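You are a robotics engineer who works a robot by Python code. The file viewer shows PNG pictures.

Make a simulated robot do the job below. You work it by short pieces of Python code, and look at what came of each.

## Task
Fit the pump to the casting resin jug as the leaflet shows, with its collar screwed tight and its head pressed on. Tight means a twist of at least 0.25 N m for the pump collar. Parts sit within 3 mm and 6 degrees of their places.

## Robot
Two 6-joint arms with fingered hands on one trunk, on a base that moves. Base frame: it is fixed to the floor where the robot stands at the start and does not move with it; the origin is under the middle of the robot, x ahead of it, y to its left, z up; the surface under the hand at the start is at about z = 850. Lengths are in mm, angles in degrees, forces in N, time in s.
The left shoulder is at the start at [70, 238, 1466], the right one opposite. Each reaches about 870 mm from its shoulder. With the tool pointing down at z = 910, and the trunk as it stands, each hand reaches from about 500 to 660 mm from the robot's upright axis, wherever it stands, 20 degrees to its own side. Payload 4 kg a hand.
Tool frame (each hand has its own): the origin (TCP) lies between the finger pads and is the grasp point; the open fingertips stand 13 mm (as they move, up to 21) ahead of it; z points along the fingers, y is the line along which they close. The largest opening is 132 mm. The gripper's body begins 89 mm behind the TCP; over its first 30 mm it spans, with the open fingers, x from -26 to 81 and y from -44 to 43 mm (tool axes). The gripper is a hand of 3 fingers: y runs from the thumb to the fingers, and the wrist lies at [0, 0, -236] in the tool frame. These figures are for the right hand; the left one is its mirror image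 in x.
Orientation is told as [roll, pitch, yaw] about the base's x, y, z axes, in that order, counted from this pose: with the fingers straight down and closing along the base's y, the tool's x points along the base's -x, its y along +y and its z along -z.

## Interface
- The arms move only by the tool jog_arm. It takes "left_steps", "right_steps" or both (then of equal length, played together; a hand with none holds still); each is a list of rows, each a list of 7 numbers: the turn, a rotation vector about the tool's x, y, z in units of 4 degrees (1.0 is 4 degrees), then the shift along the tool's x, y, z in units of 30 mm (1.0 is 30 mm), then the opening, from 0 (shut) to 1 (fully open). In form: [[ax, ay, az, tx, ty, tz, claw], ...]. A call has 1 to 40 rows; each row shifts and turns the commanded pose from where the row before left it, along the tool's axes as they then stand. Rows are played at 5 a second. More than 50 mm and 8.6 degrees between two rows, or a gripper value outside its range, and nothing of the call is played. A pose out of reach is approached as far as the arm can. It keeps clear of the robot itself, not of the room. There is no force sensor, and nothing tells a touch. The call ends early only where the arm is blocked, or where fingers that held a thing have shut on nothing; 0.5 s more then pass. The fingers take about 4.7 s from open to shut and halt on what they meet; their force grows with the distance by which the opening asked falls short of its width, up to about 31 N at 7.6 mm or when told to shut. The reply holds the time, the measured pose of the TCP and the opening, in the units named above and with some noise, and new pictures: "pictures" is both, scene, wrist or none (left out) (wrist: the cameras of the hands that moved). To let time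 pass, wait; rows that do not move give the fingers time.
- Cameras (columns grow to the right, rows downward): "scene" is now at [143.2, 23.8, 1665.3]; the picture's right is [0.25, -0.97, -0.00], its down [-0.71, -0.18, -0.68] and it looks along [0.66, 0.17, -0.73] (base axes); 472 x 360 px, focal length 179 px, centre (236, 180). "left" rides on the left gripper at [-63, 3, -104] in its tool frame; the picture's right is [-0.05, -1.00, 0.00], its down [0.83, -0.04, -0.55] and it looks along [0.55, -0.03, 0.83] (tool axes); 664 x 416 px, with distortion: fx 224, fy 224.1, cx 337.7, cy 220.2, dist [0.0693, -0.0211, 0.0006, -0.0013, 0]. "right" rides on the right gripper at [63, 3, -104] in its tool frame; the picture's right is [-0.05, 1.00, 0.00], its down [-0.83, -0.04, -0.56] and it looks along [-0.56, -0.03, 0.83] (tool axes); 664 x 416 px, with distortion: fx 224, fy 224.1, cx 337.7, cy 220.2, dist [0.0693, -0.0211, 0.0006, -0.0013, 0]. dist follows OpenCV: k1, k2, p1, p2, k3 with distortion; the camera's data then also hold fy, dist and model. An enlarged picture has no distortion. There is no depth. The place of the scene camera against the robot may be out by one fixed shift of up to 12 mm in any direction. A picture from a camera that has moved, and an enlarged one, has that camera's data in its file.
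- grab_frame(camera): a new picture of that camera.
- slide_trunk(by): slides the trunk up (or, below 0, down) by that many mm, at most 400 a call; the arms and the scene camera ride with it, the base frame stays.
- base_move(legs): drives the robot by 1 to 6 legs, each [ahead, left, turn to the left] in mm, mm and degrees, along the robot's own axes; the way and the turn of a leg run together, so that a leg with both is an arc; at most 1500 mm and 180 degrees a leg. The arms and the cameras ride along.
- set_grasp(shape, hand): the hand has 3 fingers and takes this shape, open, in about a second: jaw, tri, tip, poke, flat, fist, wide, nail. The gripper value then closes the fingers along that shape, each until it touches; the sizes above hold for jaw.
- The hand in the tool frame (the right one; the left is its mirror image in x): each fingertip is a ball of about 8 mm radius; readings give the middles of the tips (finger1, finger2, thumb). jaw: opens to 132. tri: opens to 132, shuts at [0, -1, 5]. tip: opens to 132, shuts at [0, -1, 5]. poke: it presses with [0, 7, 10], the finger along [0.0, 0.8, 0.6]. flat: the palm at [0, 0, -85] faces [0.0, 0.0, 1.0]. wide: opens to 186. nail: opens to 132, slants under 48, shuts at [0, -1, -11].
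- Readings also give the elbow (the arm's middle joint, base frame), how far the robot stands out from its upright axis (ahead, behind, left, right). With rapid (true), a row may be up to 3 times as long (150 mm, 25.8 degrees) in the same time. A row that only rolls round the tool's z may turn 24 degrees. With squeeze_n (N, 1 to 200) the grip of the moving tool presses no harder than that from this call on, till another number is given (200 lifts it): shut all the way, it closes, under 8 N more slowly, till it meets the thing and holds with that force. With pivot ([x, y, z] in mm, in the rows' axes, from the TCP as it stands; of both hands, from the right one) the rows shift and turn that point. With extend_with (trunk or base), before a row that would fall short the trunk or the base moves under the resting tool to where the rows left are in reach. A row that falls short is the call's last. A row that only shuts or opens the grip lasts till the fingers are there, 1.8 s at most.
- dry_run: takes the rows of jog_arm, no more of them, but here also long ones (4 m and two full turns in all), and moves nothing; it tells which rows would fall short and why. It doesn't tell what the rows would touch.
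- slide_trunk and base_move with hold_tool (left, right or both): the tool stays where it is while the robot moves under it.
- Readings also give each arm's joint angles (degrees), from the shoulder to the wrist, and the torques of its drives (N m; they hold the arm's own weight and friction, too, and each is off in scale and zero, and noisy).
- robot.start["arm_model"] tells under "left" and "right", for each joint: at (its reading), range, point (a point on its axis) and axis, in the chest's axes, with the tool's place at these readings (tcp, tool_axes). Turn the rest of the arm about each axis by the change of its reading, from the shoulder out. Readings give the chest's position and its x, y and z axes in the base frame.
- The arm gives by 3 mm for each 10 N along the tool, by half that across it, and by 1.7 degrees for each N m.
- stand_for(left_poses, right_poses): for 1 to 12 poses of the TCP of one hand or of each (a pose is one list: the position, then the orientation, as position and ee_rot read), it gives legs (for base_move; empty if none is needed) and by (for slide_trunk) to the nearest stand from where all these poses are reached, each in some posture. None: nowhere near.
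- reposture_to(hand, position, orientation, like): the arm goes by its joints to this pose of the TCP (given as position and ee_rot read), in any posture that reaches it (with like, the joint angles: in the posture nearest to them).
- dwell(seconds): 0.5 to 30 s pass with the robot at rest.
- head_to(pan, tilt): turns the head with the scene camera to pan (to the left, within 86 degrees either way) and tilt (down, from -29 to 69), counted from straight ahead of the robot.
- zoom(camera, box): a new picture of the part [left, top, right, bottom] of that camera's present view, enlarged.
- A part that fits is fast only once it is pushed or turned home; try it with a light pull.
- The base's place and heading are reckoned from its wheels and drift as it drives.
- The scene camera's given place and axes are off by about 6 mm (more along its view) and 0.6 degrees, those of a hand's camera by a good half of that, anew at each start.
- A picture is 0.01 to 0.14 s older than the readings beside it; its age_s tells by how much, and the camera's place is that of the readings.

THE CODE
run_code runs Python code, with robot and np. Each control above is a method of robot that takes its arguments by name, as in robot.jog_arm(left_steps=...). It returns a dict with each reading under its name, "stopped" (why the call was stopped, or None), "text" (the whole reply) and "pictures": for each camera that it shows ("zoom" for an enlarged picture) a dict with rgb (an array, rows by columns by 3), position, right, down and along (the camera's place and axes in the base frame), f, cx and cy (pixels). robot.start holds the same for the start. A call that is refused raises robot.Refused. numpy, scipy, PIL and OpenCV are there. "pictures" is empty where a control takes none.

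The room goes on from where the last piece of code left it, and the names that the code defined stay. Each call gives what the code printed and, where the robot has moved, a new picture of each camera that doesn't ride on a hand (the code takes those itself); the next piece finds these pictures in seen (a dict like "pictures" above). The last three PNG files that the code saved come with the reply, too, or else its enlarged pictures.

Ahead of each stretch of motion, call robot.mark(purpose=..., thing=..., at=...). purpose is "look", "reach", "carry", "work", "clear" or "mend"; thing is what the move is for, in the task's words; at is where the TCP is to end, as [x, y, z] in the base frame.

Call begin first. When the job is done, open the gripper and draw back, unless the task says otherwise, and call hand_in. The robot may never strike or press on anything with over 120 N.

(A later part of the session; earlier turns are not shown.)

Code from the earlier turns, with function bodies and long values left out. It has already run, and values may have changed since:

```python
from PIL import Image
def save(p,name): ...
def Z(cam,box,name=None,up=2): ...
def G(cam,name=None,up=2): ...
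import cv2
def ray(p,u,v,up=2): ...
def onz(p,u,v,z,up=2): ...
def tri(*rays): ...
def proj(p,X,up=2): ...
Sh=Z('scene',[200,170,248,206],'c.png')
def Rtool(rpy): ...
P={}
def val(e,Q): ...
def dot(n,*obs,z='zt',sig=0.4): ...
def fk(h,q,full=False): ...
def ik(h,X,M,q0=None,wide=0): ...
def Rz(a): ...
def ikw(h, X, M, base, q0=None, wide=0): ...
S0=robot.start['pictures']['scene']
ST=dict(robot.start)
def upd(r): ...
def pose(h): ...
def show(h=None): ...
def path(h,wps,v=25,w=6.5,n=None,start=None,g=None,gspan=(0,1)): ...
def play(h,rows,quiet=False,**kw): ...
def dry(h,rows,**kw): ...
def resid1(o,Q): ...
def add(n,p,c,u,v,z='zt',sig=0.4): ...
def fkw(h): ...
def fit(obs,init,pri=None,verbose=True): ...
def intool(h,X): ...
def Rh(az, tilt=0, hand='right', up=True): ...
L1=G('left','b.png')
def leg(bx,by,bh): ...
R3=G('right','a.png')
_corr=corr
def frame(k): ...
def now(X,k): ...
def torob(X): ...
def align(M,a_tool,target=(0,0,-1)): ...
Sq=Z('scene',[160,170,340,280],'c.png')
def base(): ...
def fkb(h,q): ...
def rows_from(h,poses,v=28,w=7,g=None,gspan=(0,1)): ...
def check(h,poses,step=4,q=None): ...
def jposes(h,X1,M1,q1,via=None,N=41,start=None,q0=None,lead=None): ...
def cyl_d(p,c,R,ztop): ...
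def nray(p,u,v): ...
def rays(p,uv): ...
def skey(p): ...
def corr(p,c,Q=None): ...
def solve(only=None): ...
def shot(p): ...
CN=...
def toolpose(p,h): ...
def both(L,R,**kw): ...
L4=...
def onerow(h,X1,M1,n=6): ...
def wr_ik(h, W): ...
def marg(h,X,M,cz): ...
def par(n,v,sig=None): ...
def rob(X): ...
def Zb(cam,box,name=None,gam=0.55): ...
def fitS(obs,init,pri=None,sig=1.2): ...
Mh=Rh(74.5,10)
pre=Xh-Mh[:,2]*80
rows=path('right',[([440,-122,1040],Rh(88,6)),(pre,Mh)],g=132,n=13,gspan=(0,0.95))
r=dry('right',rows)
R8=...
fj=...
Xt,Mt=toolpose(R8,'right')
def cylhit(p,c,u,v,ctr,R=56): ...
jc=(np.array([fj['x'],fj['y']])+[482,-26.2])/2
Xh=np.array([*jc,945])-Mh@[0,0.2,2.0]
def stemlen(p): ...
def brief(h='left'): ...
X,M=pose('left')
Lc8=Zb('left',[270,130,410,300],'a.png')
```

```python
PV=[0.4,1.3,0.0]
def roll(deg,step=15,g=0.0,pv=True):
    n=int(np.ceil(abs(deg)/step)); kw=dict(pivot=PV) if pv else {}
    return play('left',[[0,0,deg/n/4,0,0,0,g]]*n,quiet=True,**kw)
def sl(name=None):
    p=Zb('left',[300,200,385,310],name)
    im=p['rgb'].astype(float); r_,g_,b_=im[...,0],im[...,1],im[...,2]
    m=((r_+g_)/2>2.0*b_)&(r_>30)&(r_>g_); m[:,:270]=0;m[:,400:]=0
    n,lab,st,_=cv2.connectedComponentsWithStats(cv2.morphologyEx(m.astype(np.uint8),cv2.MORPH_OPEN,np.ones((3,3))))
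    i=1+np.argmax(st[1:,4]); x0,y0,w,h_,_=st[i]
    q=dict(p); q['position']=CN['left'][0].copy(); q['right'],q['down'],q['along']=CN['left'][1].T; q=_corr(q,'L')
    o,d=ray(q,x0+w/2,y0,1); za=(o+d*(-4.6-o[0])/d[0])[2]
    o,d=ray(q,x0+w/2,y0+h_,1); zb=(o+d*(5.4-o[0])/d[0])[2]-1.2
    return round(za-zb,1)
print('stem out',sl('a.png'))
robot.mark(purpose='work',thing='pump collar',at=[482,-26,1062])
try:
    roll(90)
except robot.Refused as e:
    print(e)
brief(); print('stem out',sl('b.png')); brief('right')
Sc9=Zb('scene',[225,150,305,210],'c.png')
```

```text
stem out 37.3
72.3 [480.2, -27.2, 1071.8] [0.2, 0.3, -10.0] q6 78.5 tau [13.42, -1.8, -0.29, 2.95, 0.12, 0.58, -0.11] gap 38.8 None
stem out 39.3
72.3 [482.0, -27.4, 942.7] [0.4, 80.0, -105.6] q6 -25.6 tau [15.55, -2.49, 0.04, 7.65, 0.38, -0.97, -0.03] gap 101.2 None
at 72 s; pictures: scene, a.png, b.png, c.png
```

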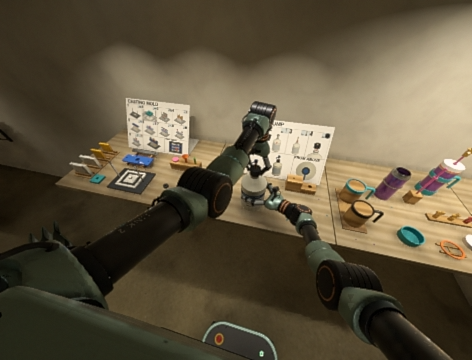

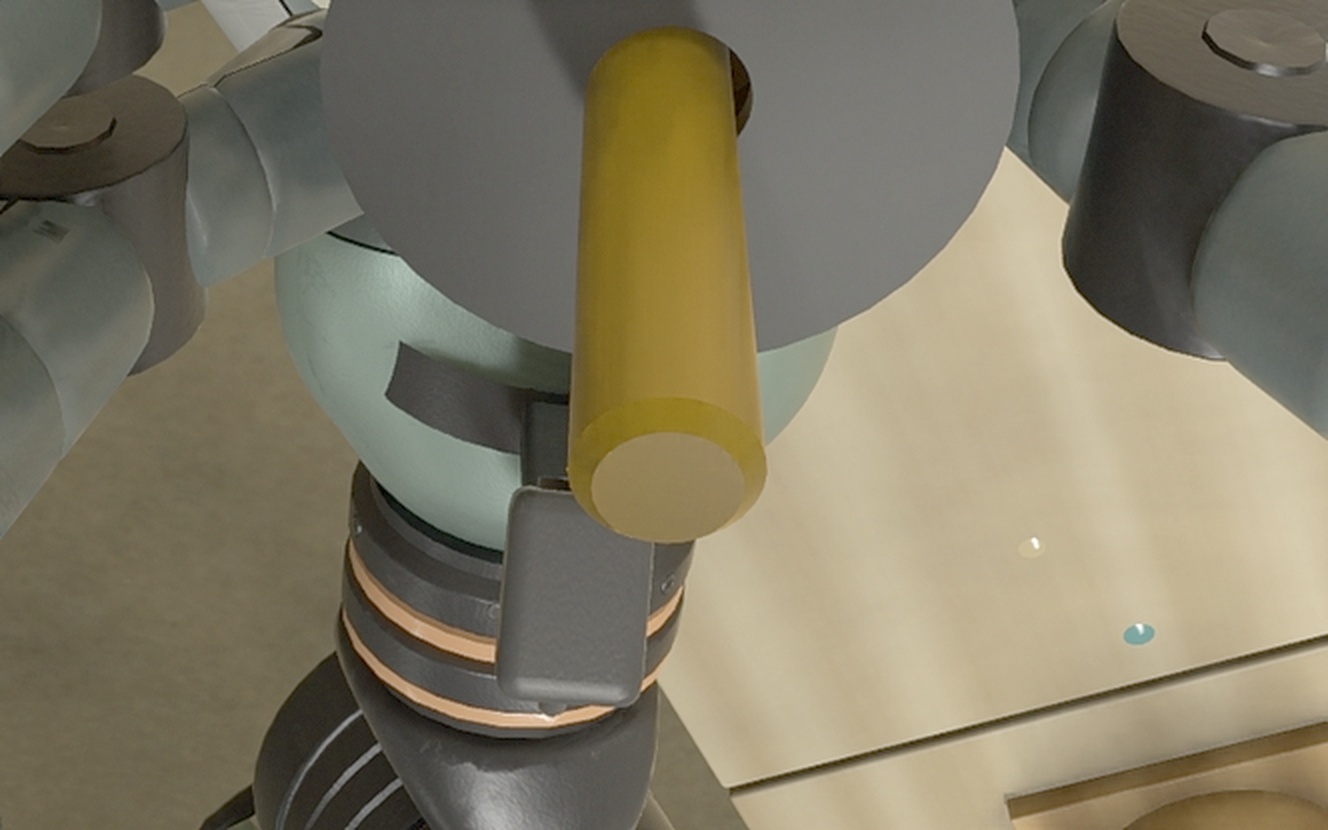

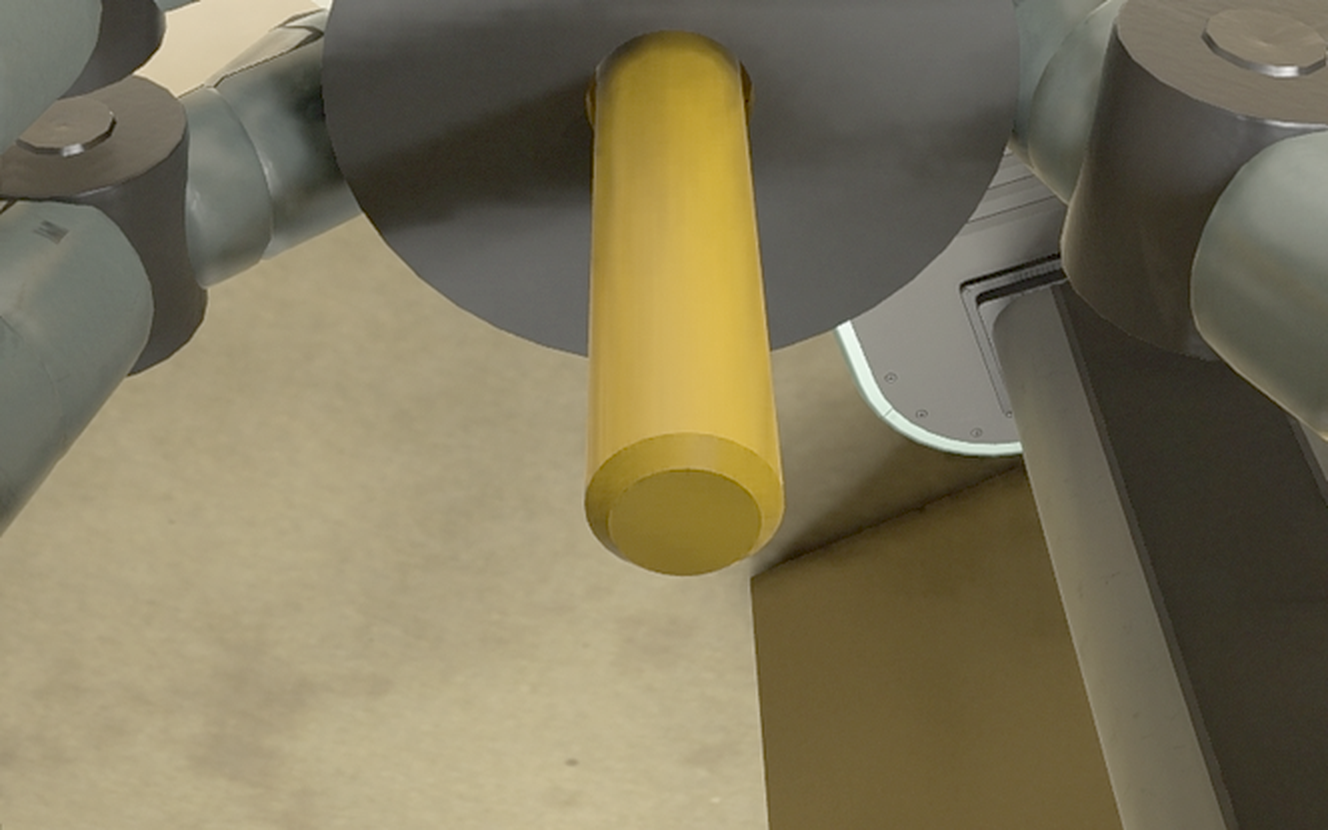

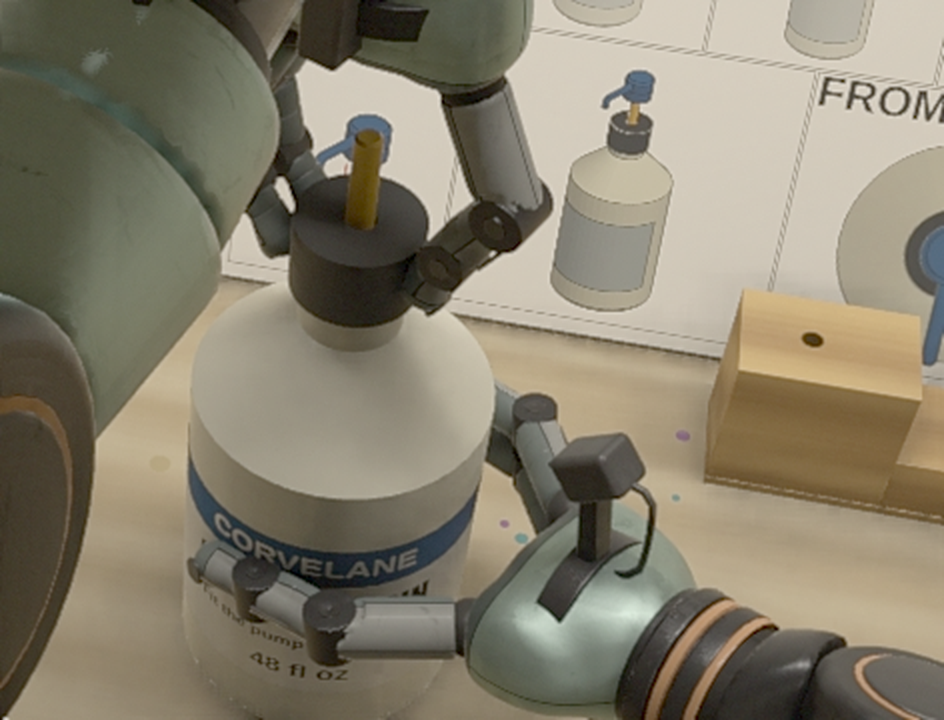

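```python
r=dry('left',[[0,0,5,0,0,0,0.]]*12)
if 'every row' in r['text']:
    for i in range(2):
        play('left',[[0,0,5,0,0,0,0.]]*6,quiet=True,pivot=PV); brief(); print('stem out',sl('ab'[i]+'.png'),toolpose(G('left'),'left')[0])
        if abs(ST['left_joint torques'][6])>0.35 or ST['stopped']: break
    Sc10=Zb('scene',[225,150,305,210],'c.png'); brief('right')
```

```text
12 every row is in reach
left fingertips at the last pose, as now bent (base frame): [[451.0, -27.0, 1062.0], [460.0, -49.0, 1062.0], [506.0, -19.0, 1062.0]]
73.9 [479.5, -27.0, 1070.6] [-0.4, -0.1, -129.9] q6 -41.6 tau [14.43, -2.44, -0.7, 4.06, 0.3, -0.19, -0.02] gap 38.9 None
stem out 38.6 [ 478.65  -25.02 1071.78]
75.5 [480.5, -27.0, 1069.8] [0.4, -0.6, 110.0] q6 -161.3 tau [16.84, -1.08, -0.9, 4.86, 0.11, 0.51, 0.04] gap 38.9 None
stem out 36.6 [ 482.3   -25.82 1068.86]
75.5 [483.0, -28.1, 943.0] [0.3, 80.1, -105.4] q6 -25.5 tau [18.64, -3.09, 0.35, 9.52, 0.78, -0.7, 0.01] gap 100.8 None
at 75 s; pictures: scene, a.png, b.png, c.png
```

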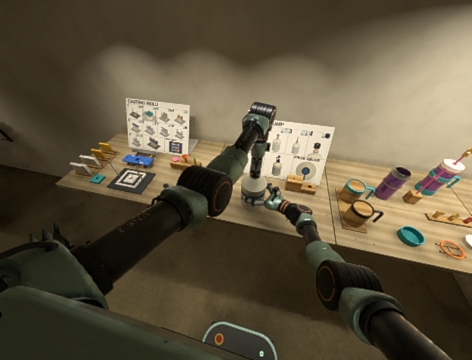

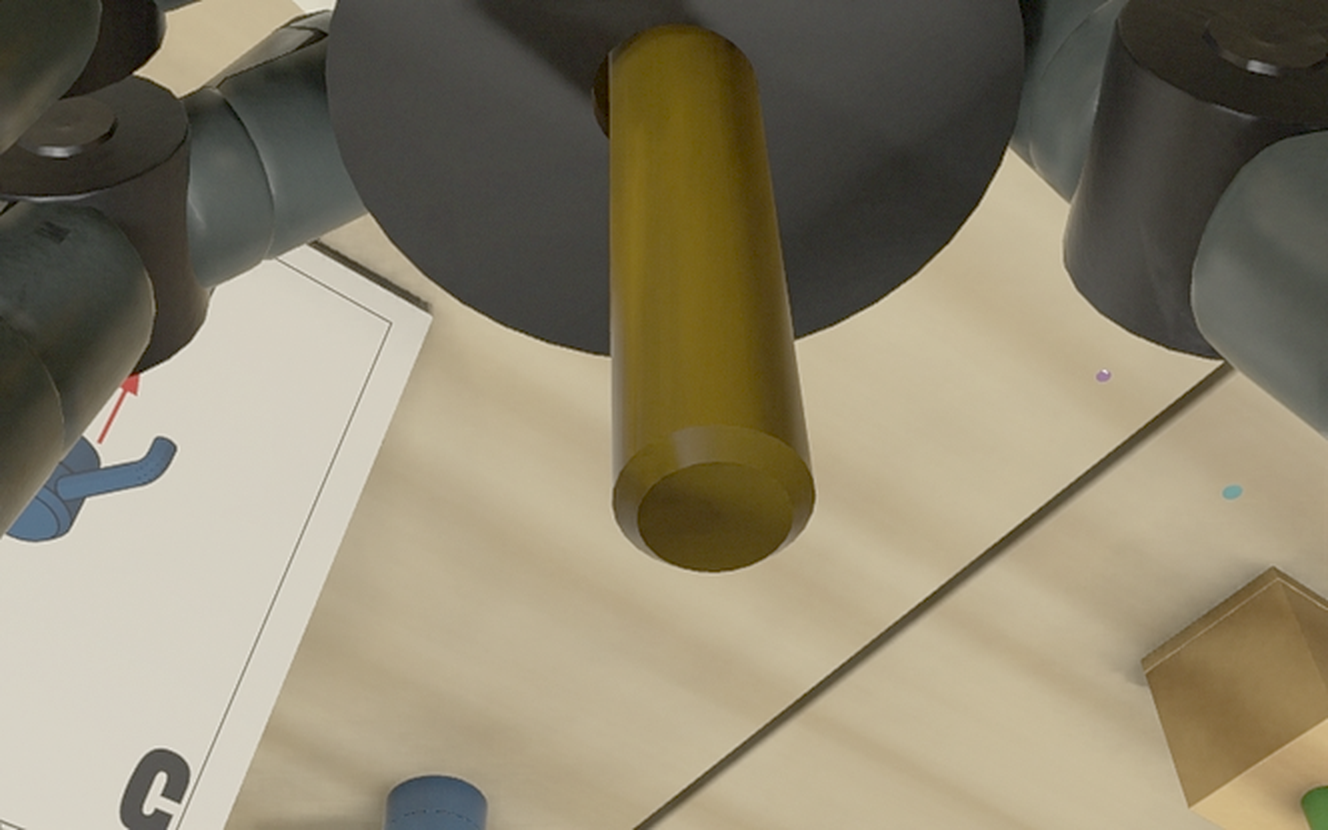

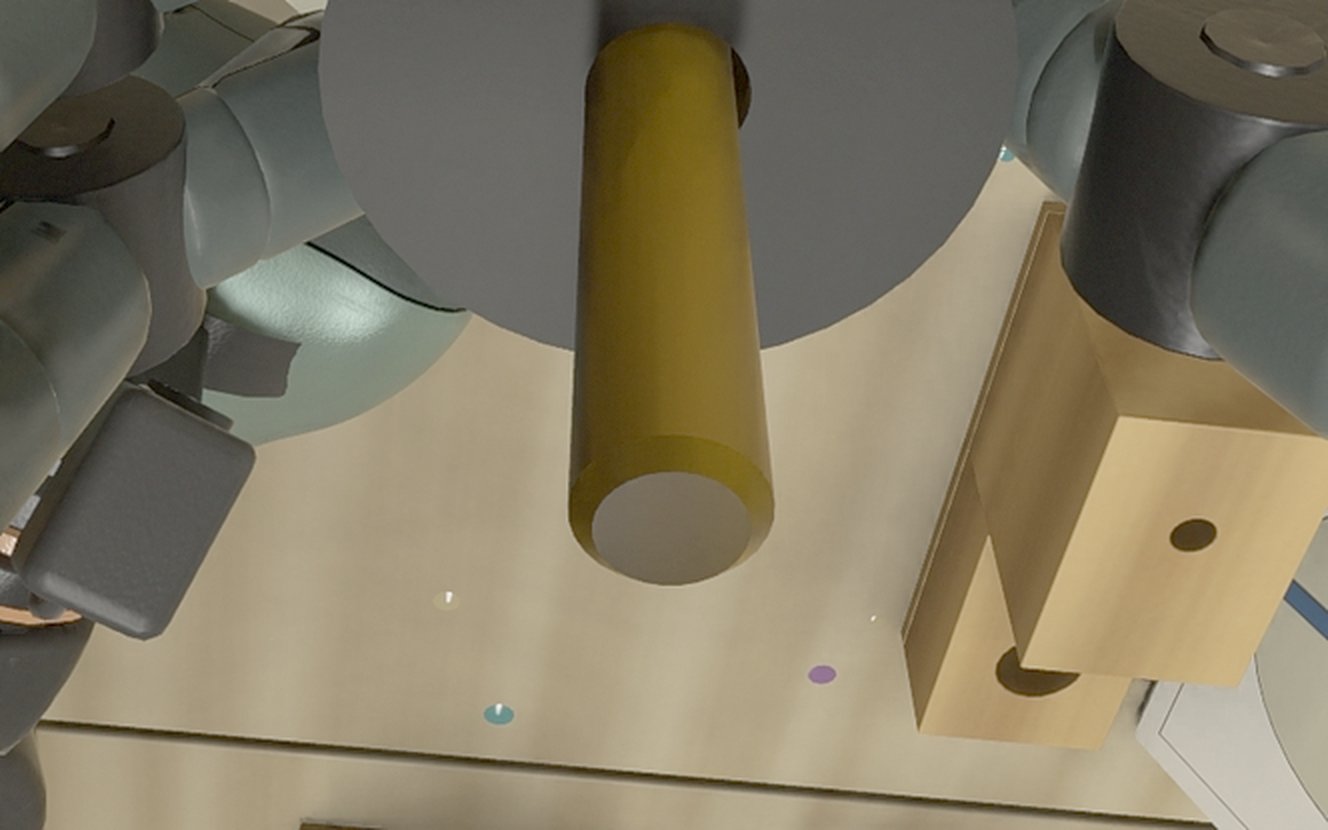

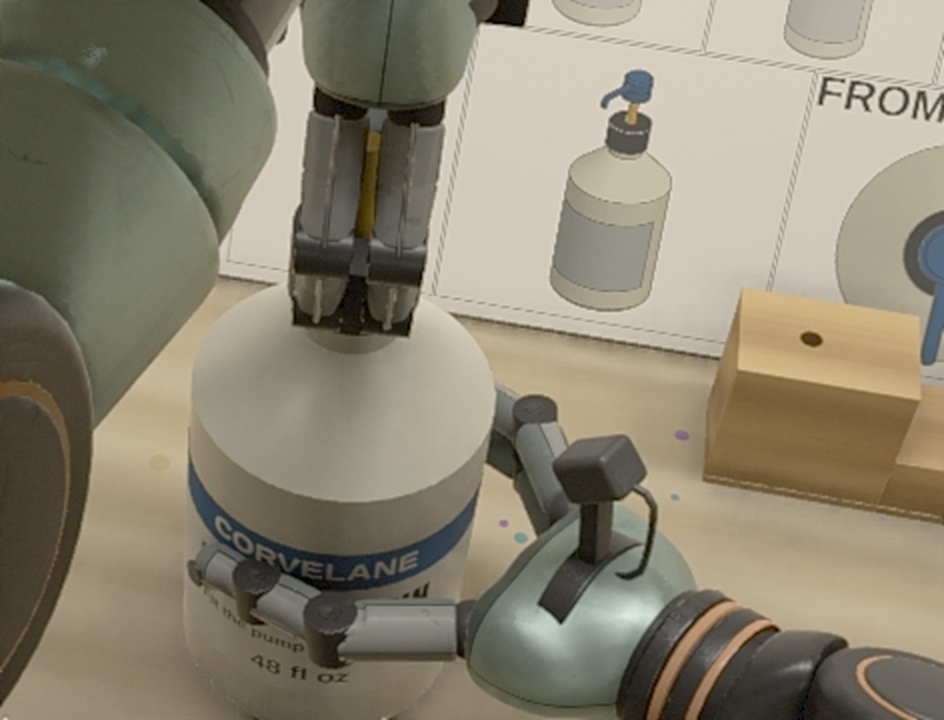

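```python
def regrip(dz=0):
    g=56/132
    back=168-ST['left_joint angles'][6]; n=int(np.ceil(back/23.9))
    rows=[[0,0,0,0,0,0,g]]+([[0,0,0,0,0,dz/30,g]] if dz else [])+[[0,0,-back/n/4,0,0,0,g]]*n+[[0,0,0,0,0,0,0.]]
    play('left',rows,quiet=True,pivot=PV); brief()
robot.mark(purpose='work',thing='pump collar',at=[481,-26.5,1060])
regrip()
La=Zb('left',[270,130,410,300],'a.png')
play('left',[[0,0,2,0,0,2.5/30,0.]]+[[0,0,5,0,0,0,0.]]*8,quiet=True,pivot=PV); brief()
if abs(ST['left_joint torques'][6])<0.25 and not ST['stopped']:
    play('left',[[0,0,5,0,0,0,0.]]*8,quiet=True,pivot=PV); brief()
print(sl('b.png')); Sc11=Zb('scene',[225,150,305,210],'c.png'); brief('right')
```

```text
81.0 [481.9, -26.8, 1065.7] [0.9, -0.1, 78.8] q6 167.7 tau [20.58, -2.89, -0.82, 6.93, -0.05, -0.15, 0.03] gap 38.4 None
83.3 [478.6, -28.4, 1063.5] [-0.2, 0.3, -88.9] q6 -0.5 tau [20.34, -2.28, -0.63, 7.14, 0.06, 0.07, -0.08] gap 38.7 None
85.3 [481.2, -26.0, 1062.0] [0.7, -0.6, 111.2] q6 -160.4 tau [23.04, -3.34, -0.38, 8.56, 0.24, 0.38, -0.01] gap 38.6 None
43.6
85.3 [483.4, -27.8, 942.8] [0.1, 80.2, -105.8] q6 -25.2 tau [17.99, -2.04, 0.18, 8.62, 0.6, -0.04, 0.01] gap 100.1 None
at 85 s; pictures: scene, a.png, b.png, c.png
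```

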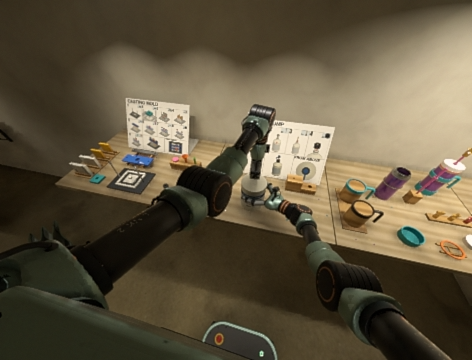

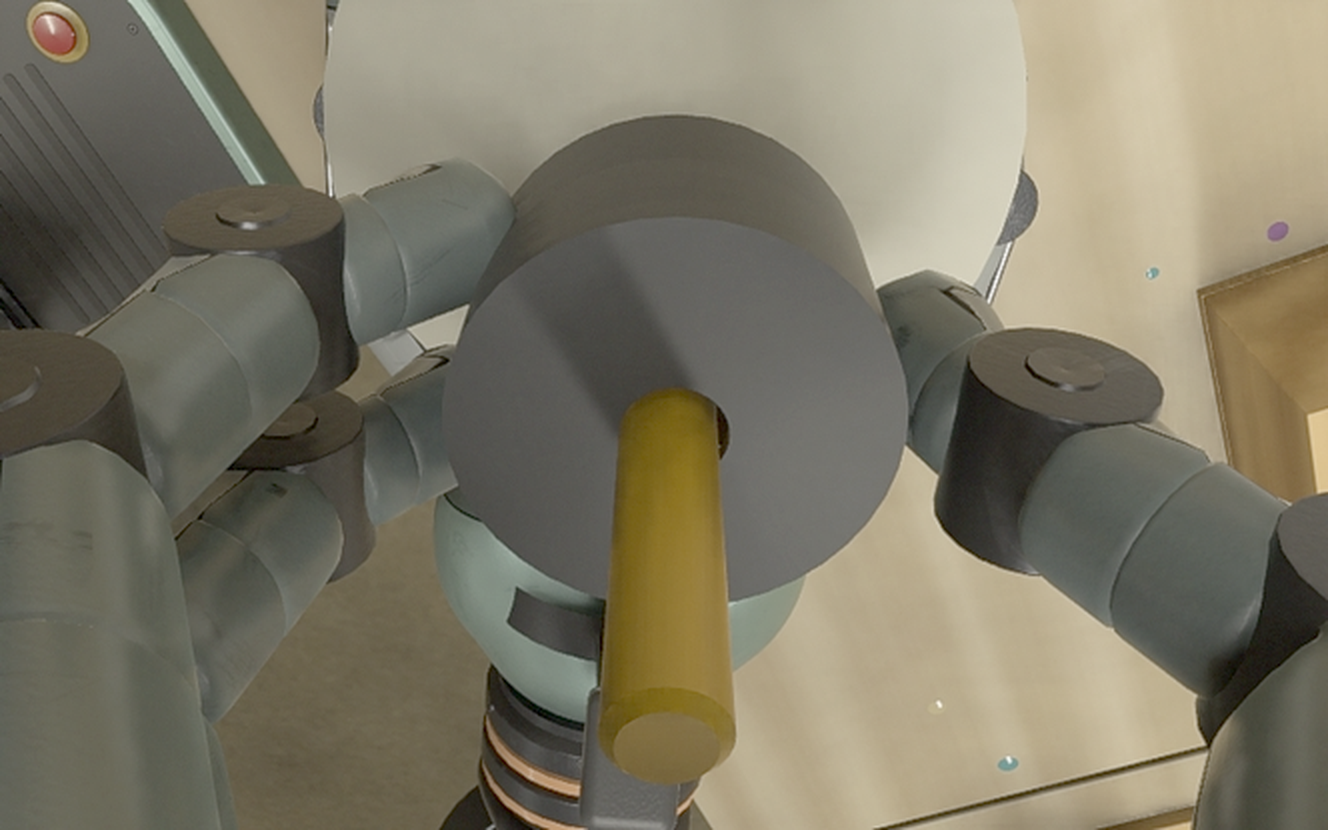

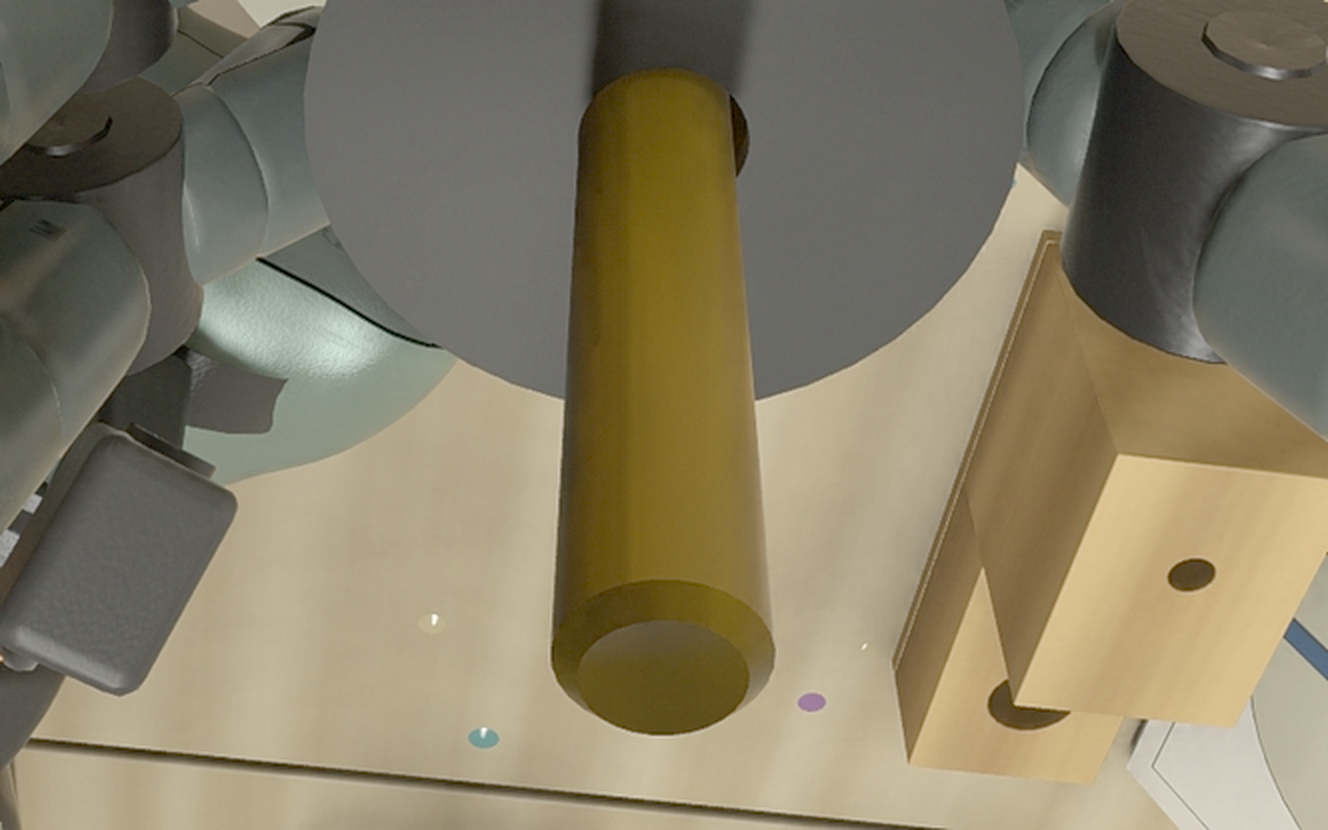

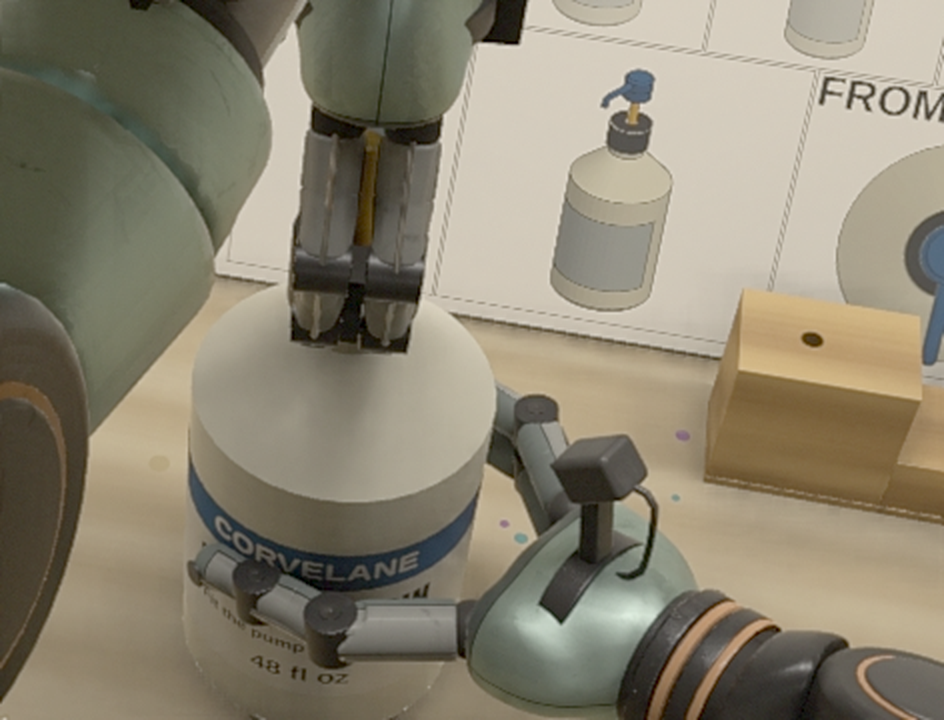

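```python
regrip()
play('left',[[0,0,2,0,0,3.5/30,0.]]+[[0,0,5,0,0,0,0.]]*8,quiet=True,pivot=PV); brief(); print(sl())
for n in (3,3,2):
    if ST['left_joint torques'][6]<-0.22 or ST['stopped']: break
    play('left',[[0,0,5,0,0,0,0.]]*n,quiet=True,pivot=PV); brief(); print(sl())
print(sl('b.png')); Sc11=Zb('scene',[225,150,305,210],'c.png'); brief('right')
```

```text
90.9 [483.0, -26.5, 1062.0] [0.8, -0.1, 79.8] q6 168.5 tau [20.38, -2.51, -0.53, 6.36, -0.05, -0.01, 0.03] gap 38.9 None
93.2 [478.9, -27.8, 1061.0] [-0.2, 0.2, -88.4] q6 -0.1 tau [18.9, -1.75, -0.65, 5.81, -0.35, 0.35, -0.16] gap 39.4 None
46.2
94.3 [479.5, -25.8, 1059.7] [-0.2, -0.3, -148.3] q6 -60.3 tau [18.79, -2.48, -0.99, 6.36, -0.19, -0.18, -0.1] gap 39.4 None
17.9
95.5 [482.3, -27.1, 1060.7] [0.1, -0.3, 152.0] q6 -119.5 tau [16.96, -0.79, -0.55, 5.28, -0.49, -2.26, -0.39] gap 38.3 None
49.2
49.2
95.5 [481.8, -26.9, 942.8] [1.9, 80.3, -104.3] q6 -25.2 tau [18.25, 0.22, -0.23, 9.22, 0.64, 0.9, 0.21] gap 100.0 None
at 95 s; pictures: scene, b.png, c.png
```

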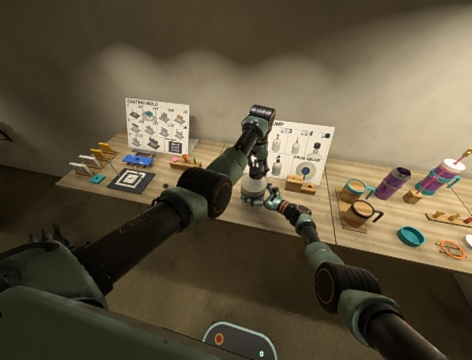

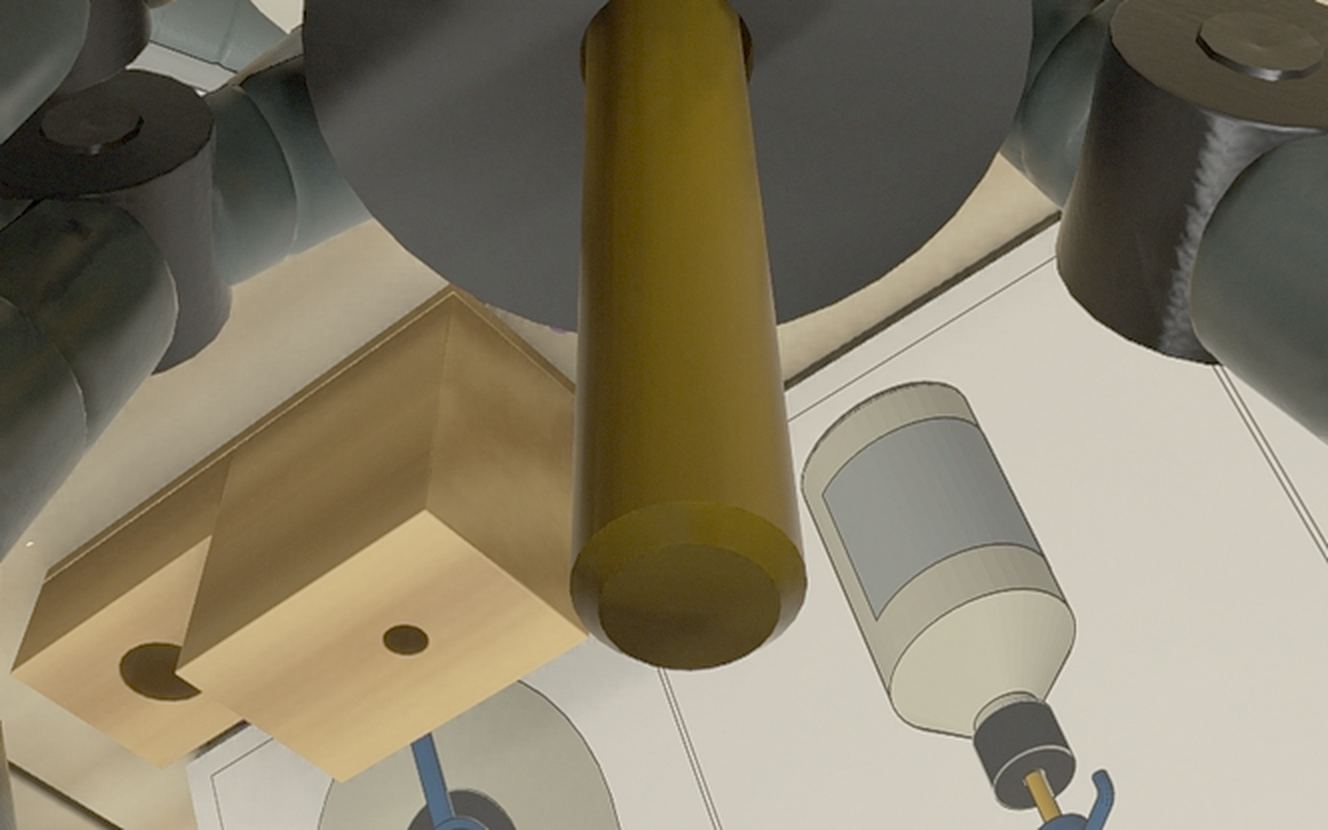

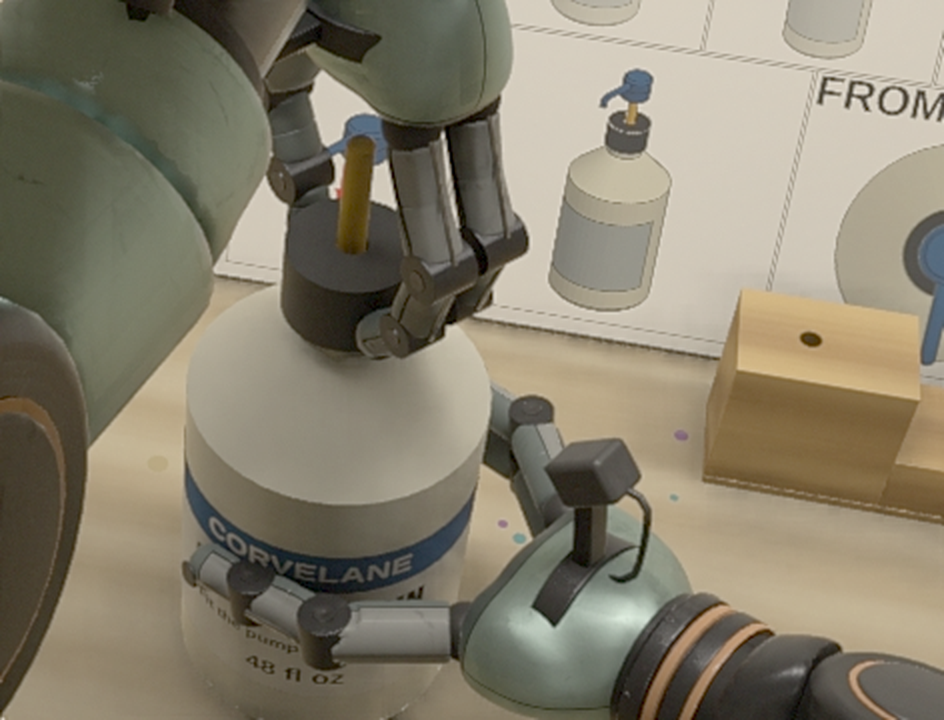

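```python
g=54/132
play('left',[[0,0,0,0,0,0,g],[0,0,0,0,0,0,0.]],quiet=True); brief()
for i in range(3):
    play('left',[[0,0,1,0,0,0,0.]]*(2 if i==0 else 1),quiet=True,pivot=PV); brief(); print(ST['left_fingertips'])
    if ST['left_joint torques'][6]<-0.42 or ST['stopped']: break
Ld=Zb('left',[270,140,410,310],'a.png'); Sc12=Zb('scene',[225,150,305,210],'c.png'); brief('right'); R10=G('right','b.png')
```

```text
98.3 [478.9, -24.9, 1059.3] [0.5, -1.0, 151.8] q6 -119.7 tau [21.92, -3.75, -0.8, 7.33, 0.32, 0.43, -0.06] gap 39.7 None
99.0 [481.6, -25.7, 1059.7] [0.3, -0.7, 144.5] q6 -126.9 tau [20.6, -4.02, -0.72, 6.65, 0.42, -0.33, -0.36] gap 39.3 None
[[-12.5, 26.9, 4.8], [11.8, 27.3, 5.1], [-0.5, -28.0, 3.2]]
99.5 [482.5, -27.3, 1059.0] [0.4, -0.6, 140.6] q6 -130.7 tau [19.55, -3.7, -1.03, 6.59, 0.17, -0.71, -0.46] gap 38.9 None
[[-12.5, 26.9, 4.8], [11.9, 25.4, 4.6], [0.2, -27.0, 3.1]]
99.5 [484.3, -27.1, 942.0] [-0.2, 80.1, -106.4] q6 -25.0 tau [17.19, -1.18, -0.44, 9.24, 0.45, 0.08, -0.03] gap 100.5 None
at 100 s; pictures: scene, a.png, c.png, b.png
```

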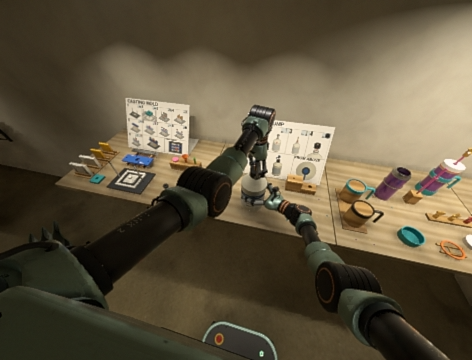

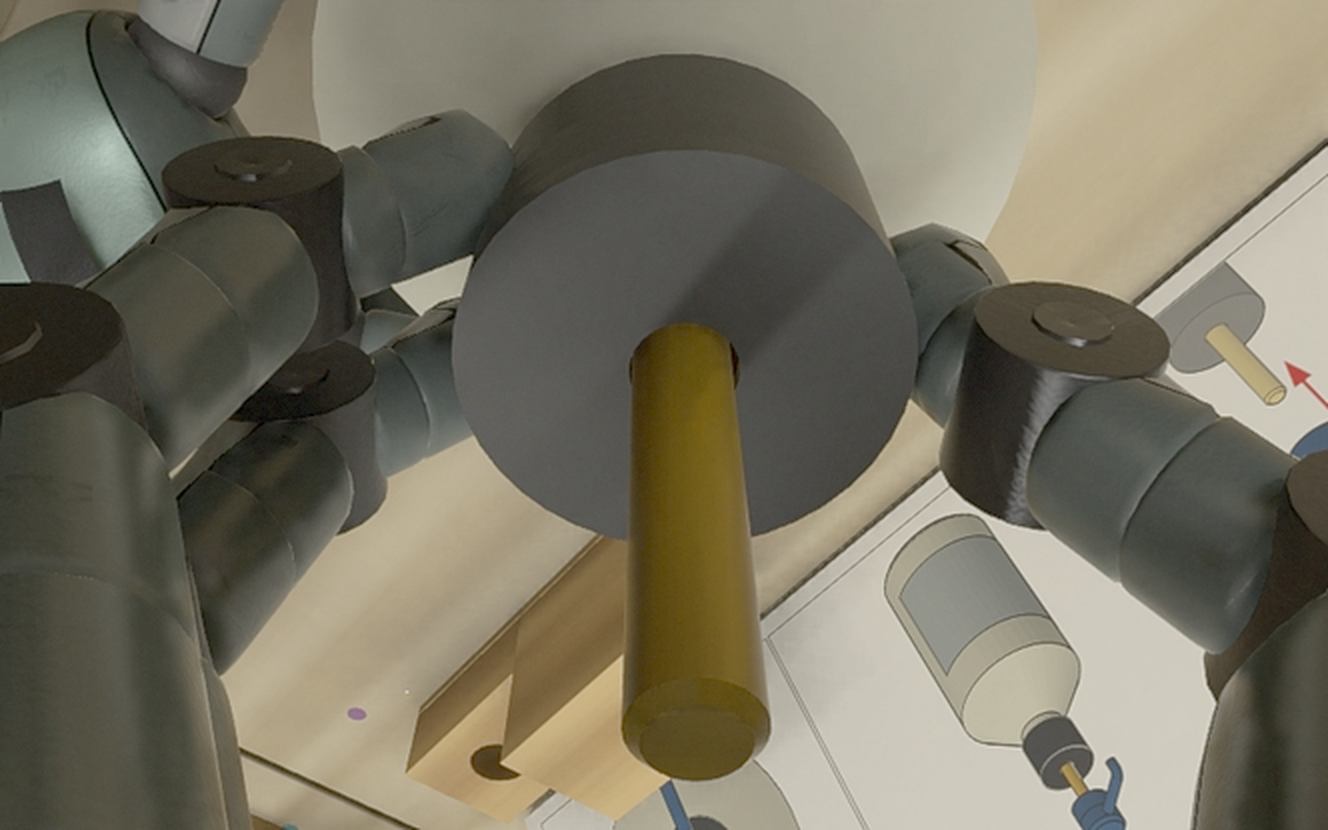

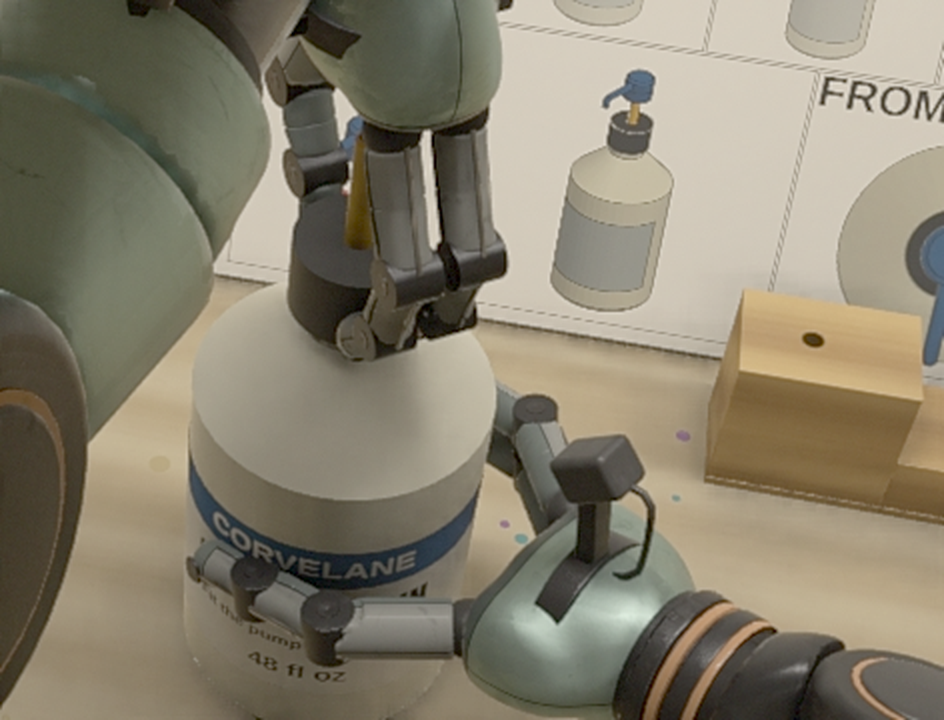

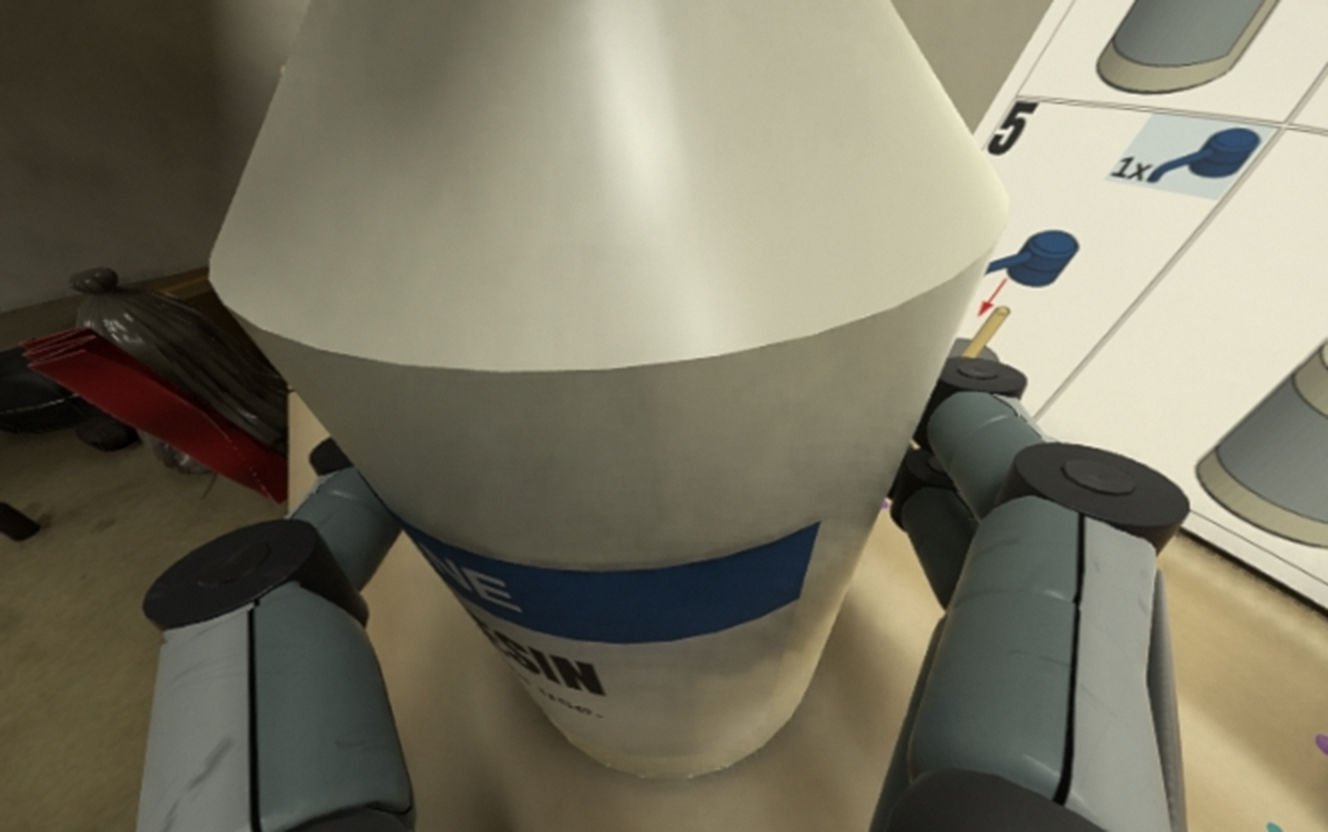

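```python
Su=Zb('scene',[150,190,400,360],'a.png',gam=0.45)
im=Image.fromarray((255*(Sq['rgb']/255.)**0.45).astype(np.uint8)); im.resize((944,720)).save('b.png')
c=corr(Sh,'S'); hc=np.array([P['hx'],P['hy']])
for uv,z in (((533,257),866),((460,322),866),((541,281),852)):
    X=onz(c,*uv,z); d=X[:2]-hc; print(X,np.linalg.norm(d),np.degrees(np.arctan2(d[1],d[0])))
print('mold leaflet corner',onz(corr(L1,'L'),180,78,850),'top',onz(corr(S0,'S'),168,150,1158,1), 'rear of pump leaflet',onz(corr(Sh,'S'),797,321,850))
print('funnel',tri(ray(corr(L1,'L'),280,338),ray(corr(R3,'R1'),1056,390)),'green',tri(ray(corr(L1,'L'),418,308),ray(corr(R3,'R1'),999,388)))
Sv=Zb('scene',[100,80,340,260],'c.png',gam=0.8)
```

```text
[818.44 250.28 866.  ] 53.3342221306272 -24.134297906760725
[788.02 264.11 866.  ] 19.915882980388414 -23.60459294091771
[821.49 249.13 852.  ] 56.584993526360506 -23.93271307671354
mold leaflet corner [598.67 484.11 850.  ] top [ 694.52  481.79 1158.  ] rear of pump leaflet [826.8  169.62 850.  ]
funnel (array([515.26, 416.25, 940.14]), [0.5654927850319734, 0.5654927850319597]) green (array([530.38, 360.12, 938.86]), [0.36259526558760813, 0.3625952655876036])
at 100 s; pictures: a.png, b.png, c.png
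```

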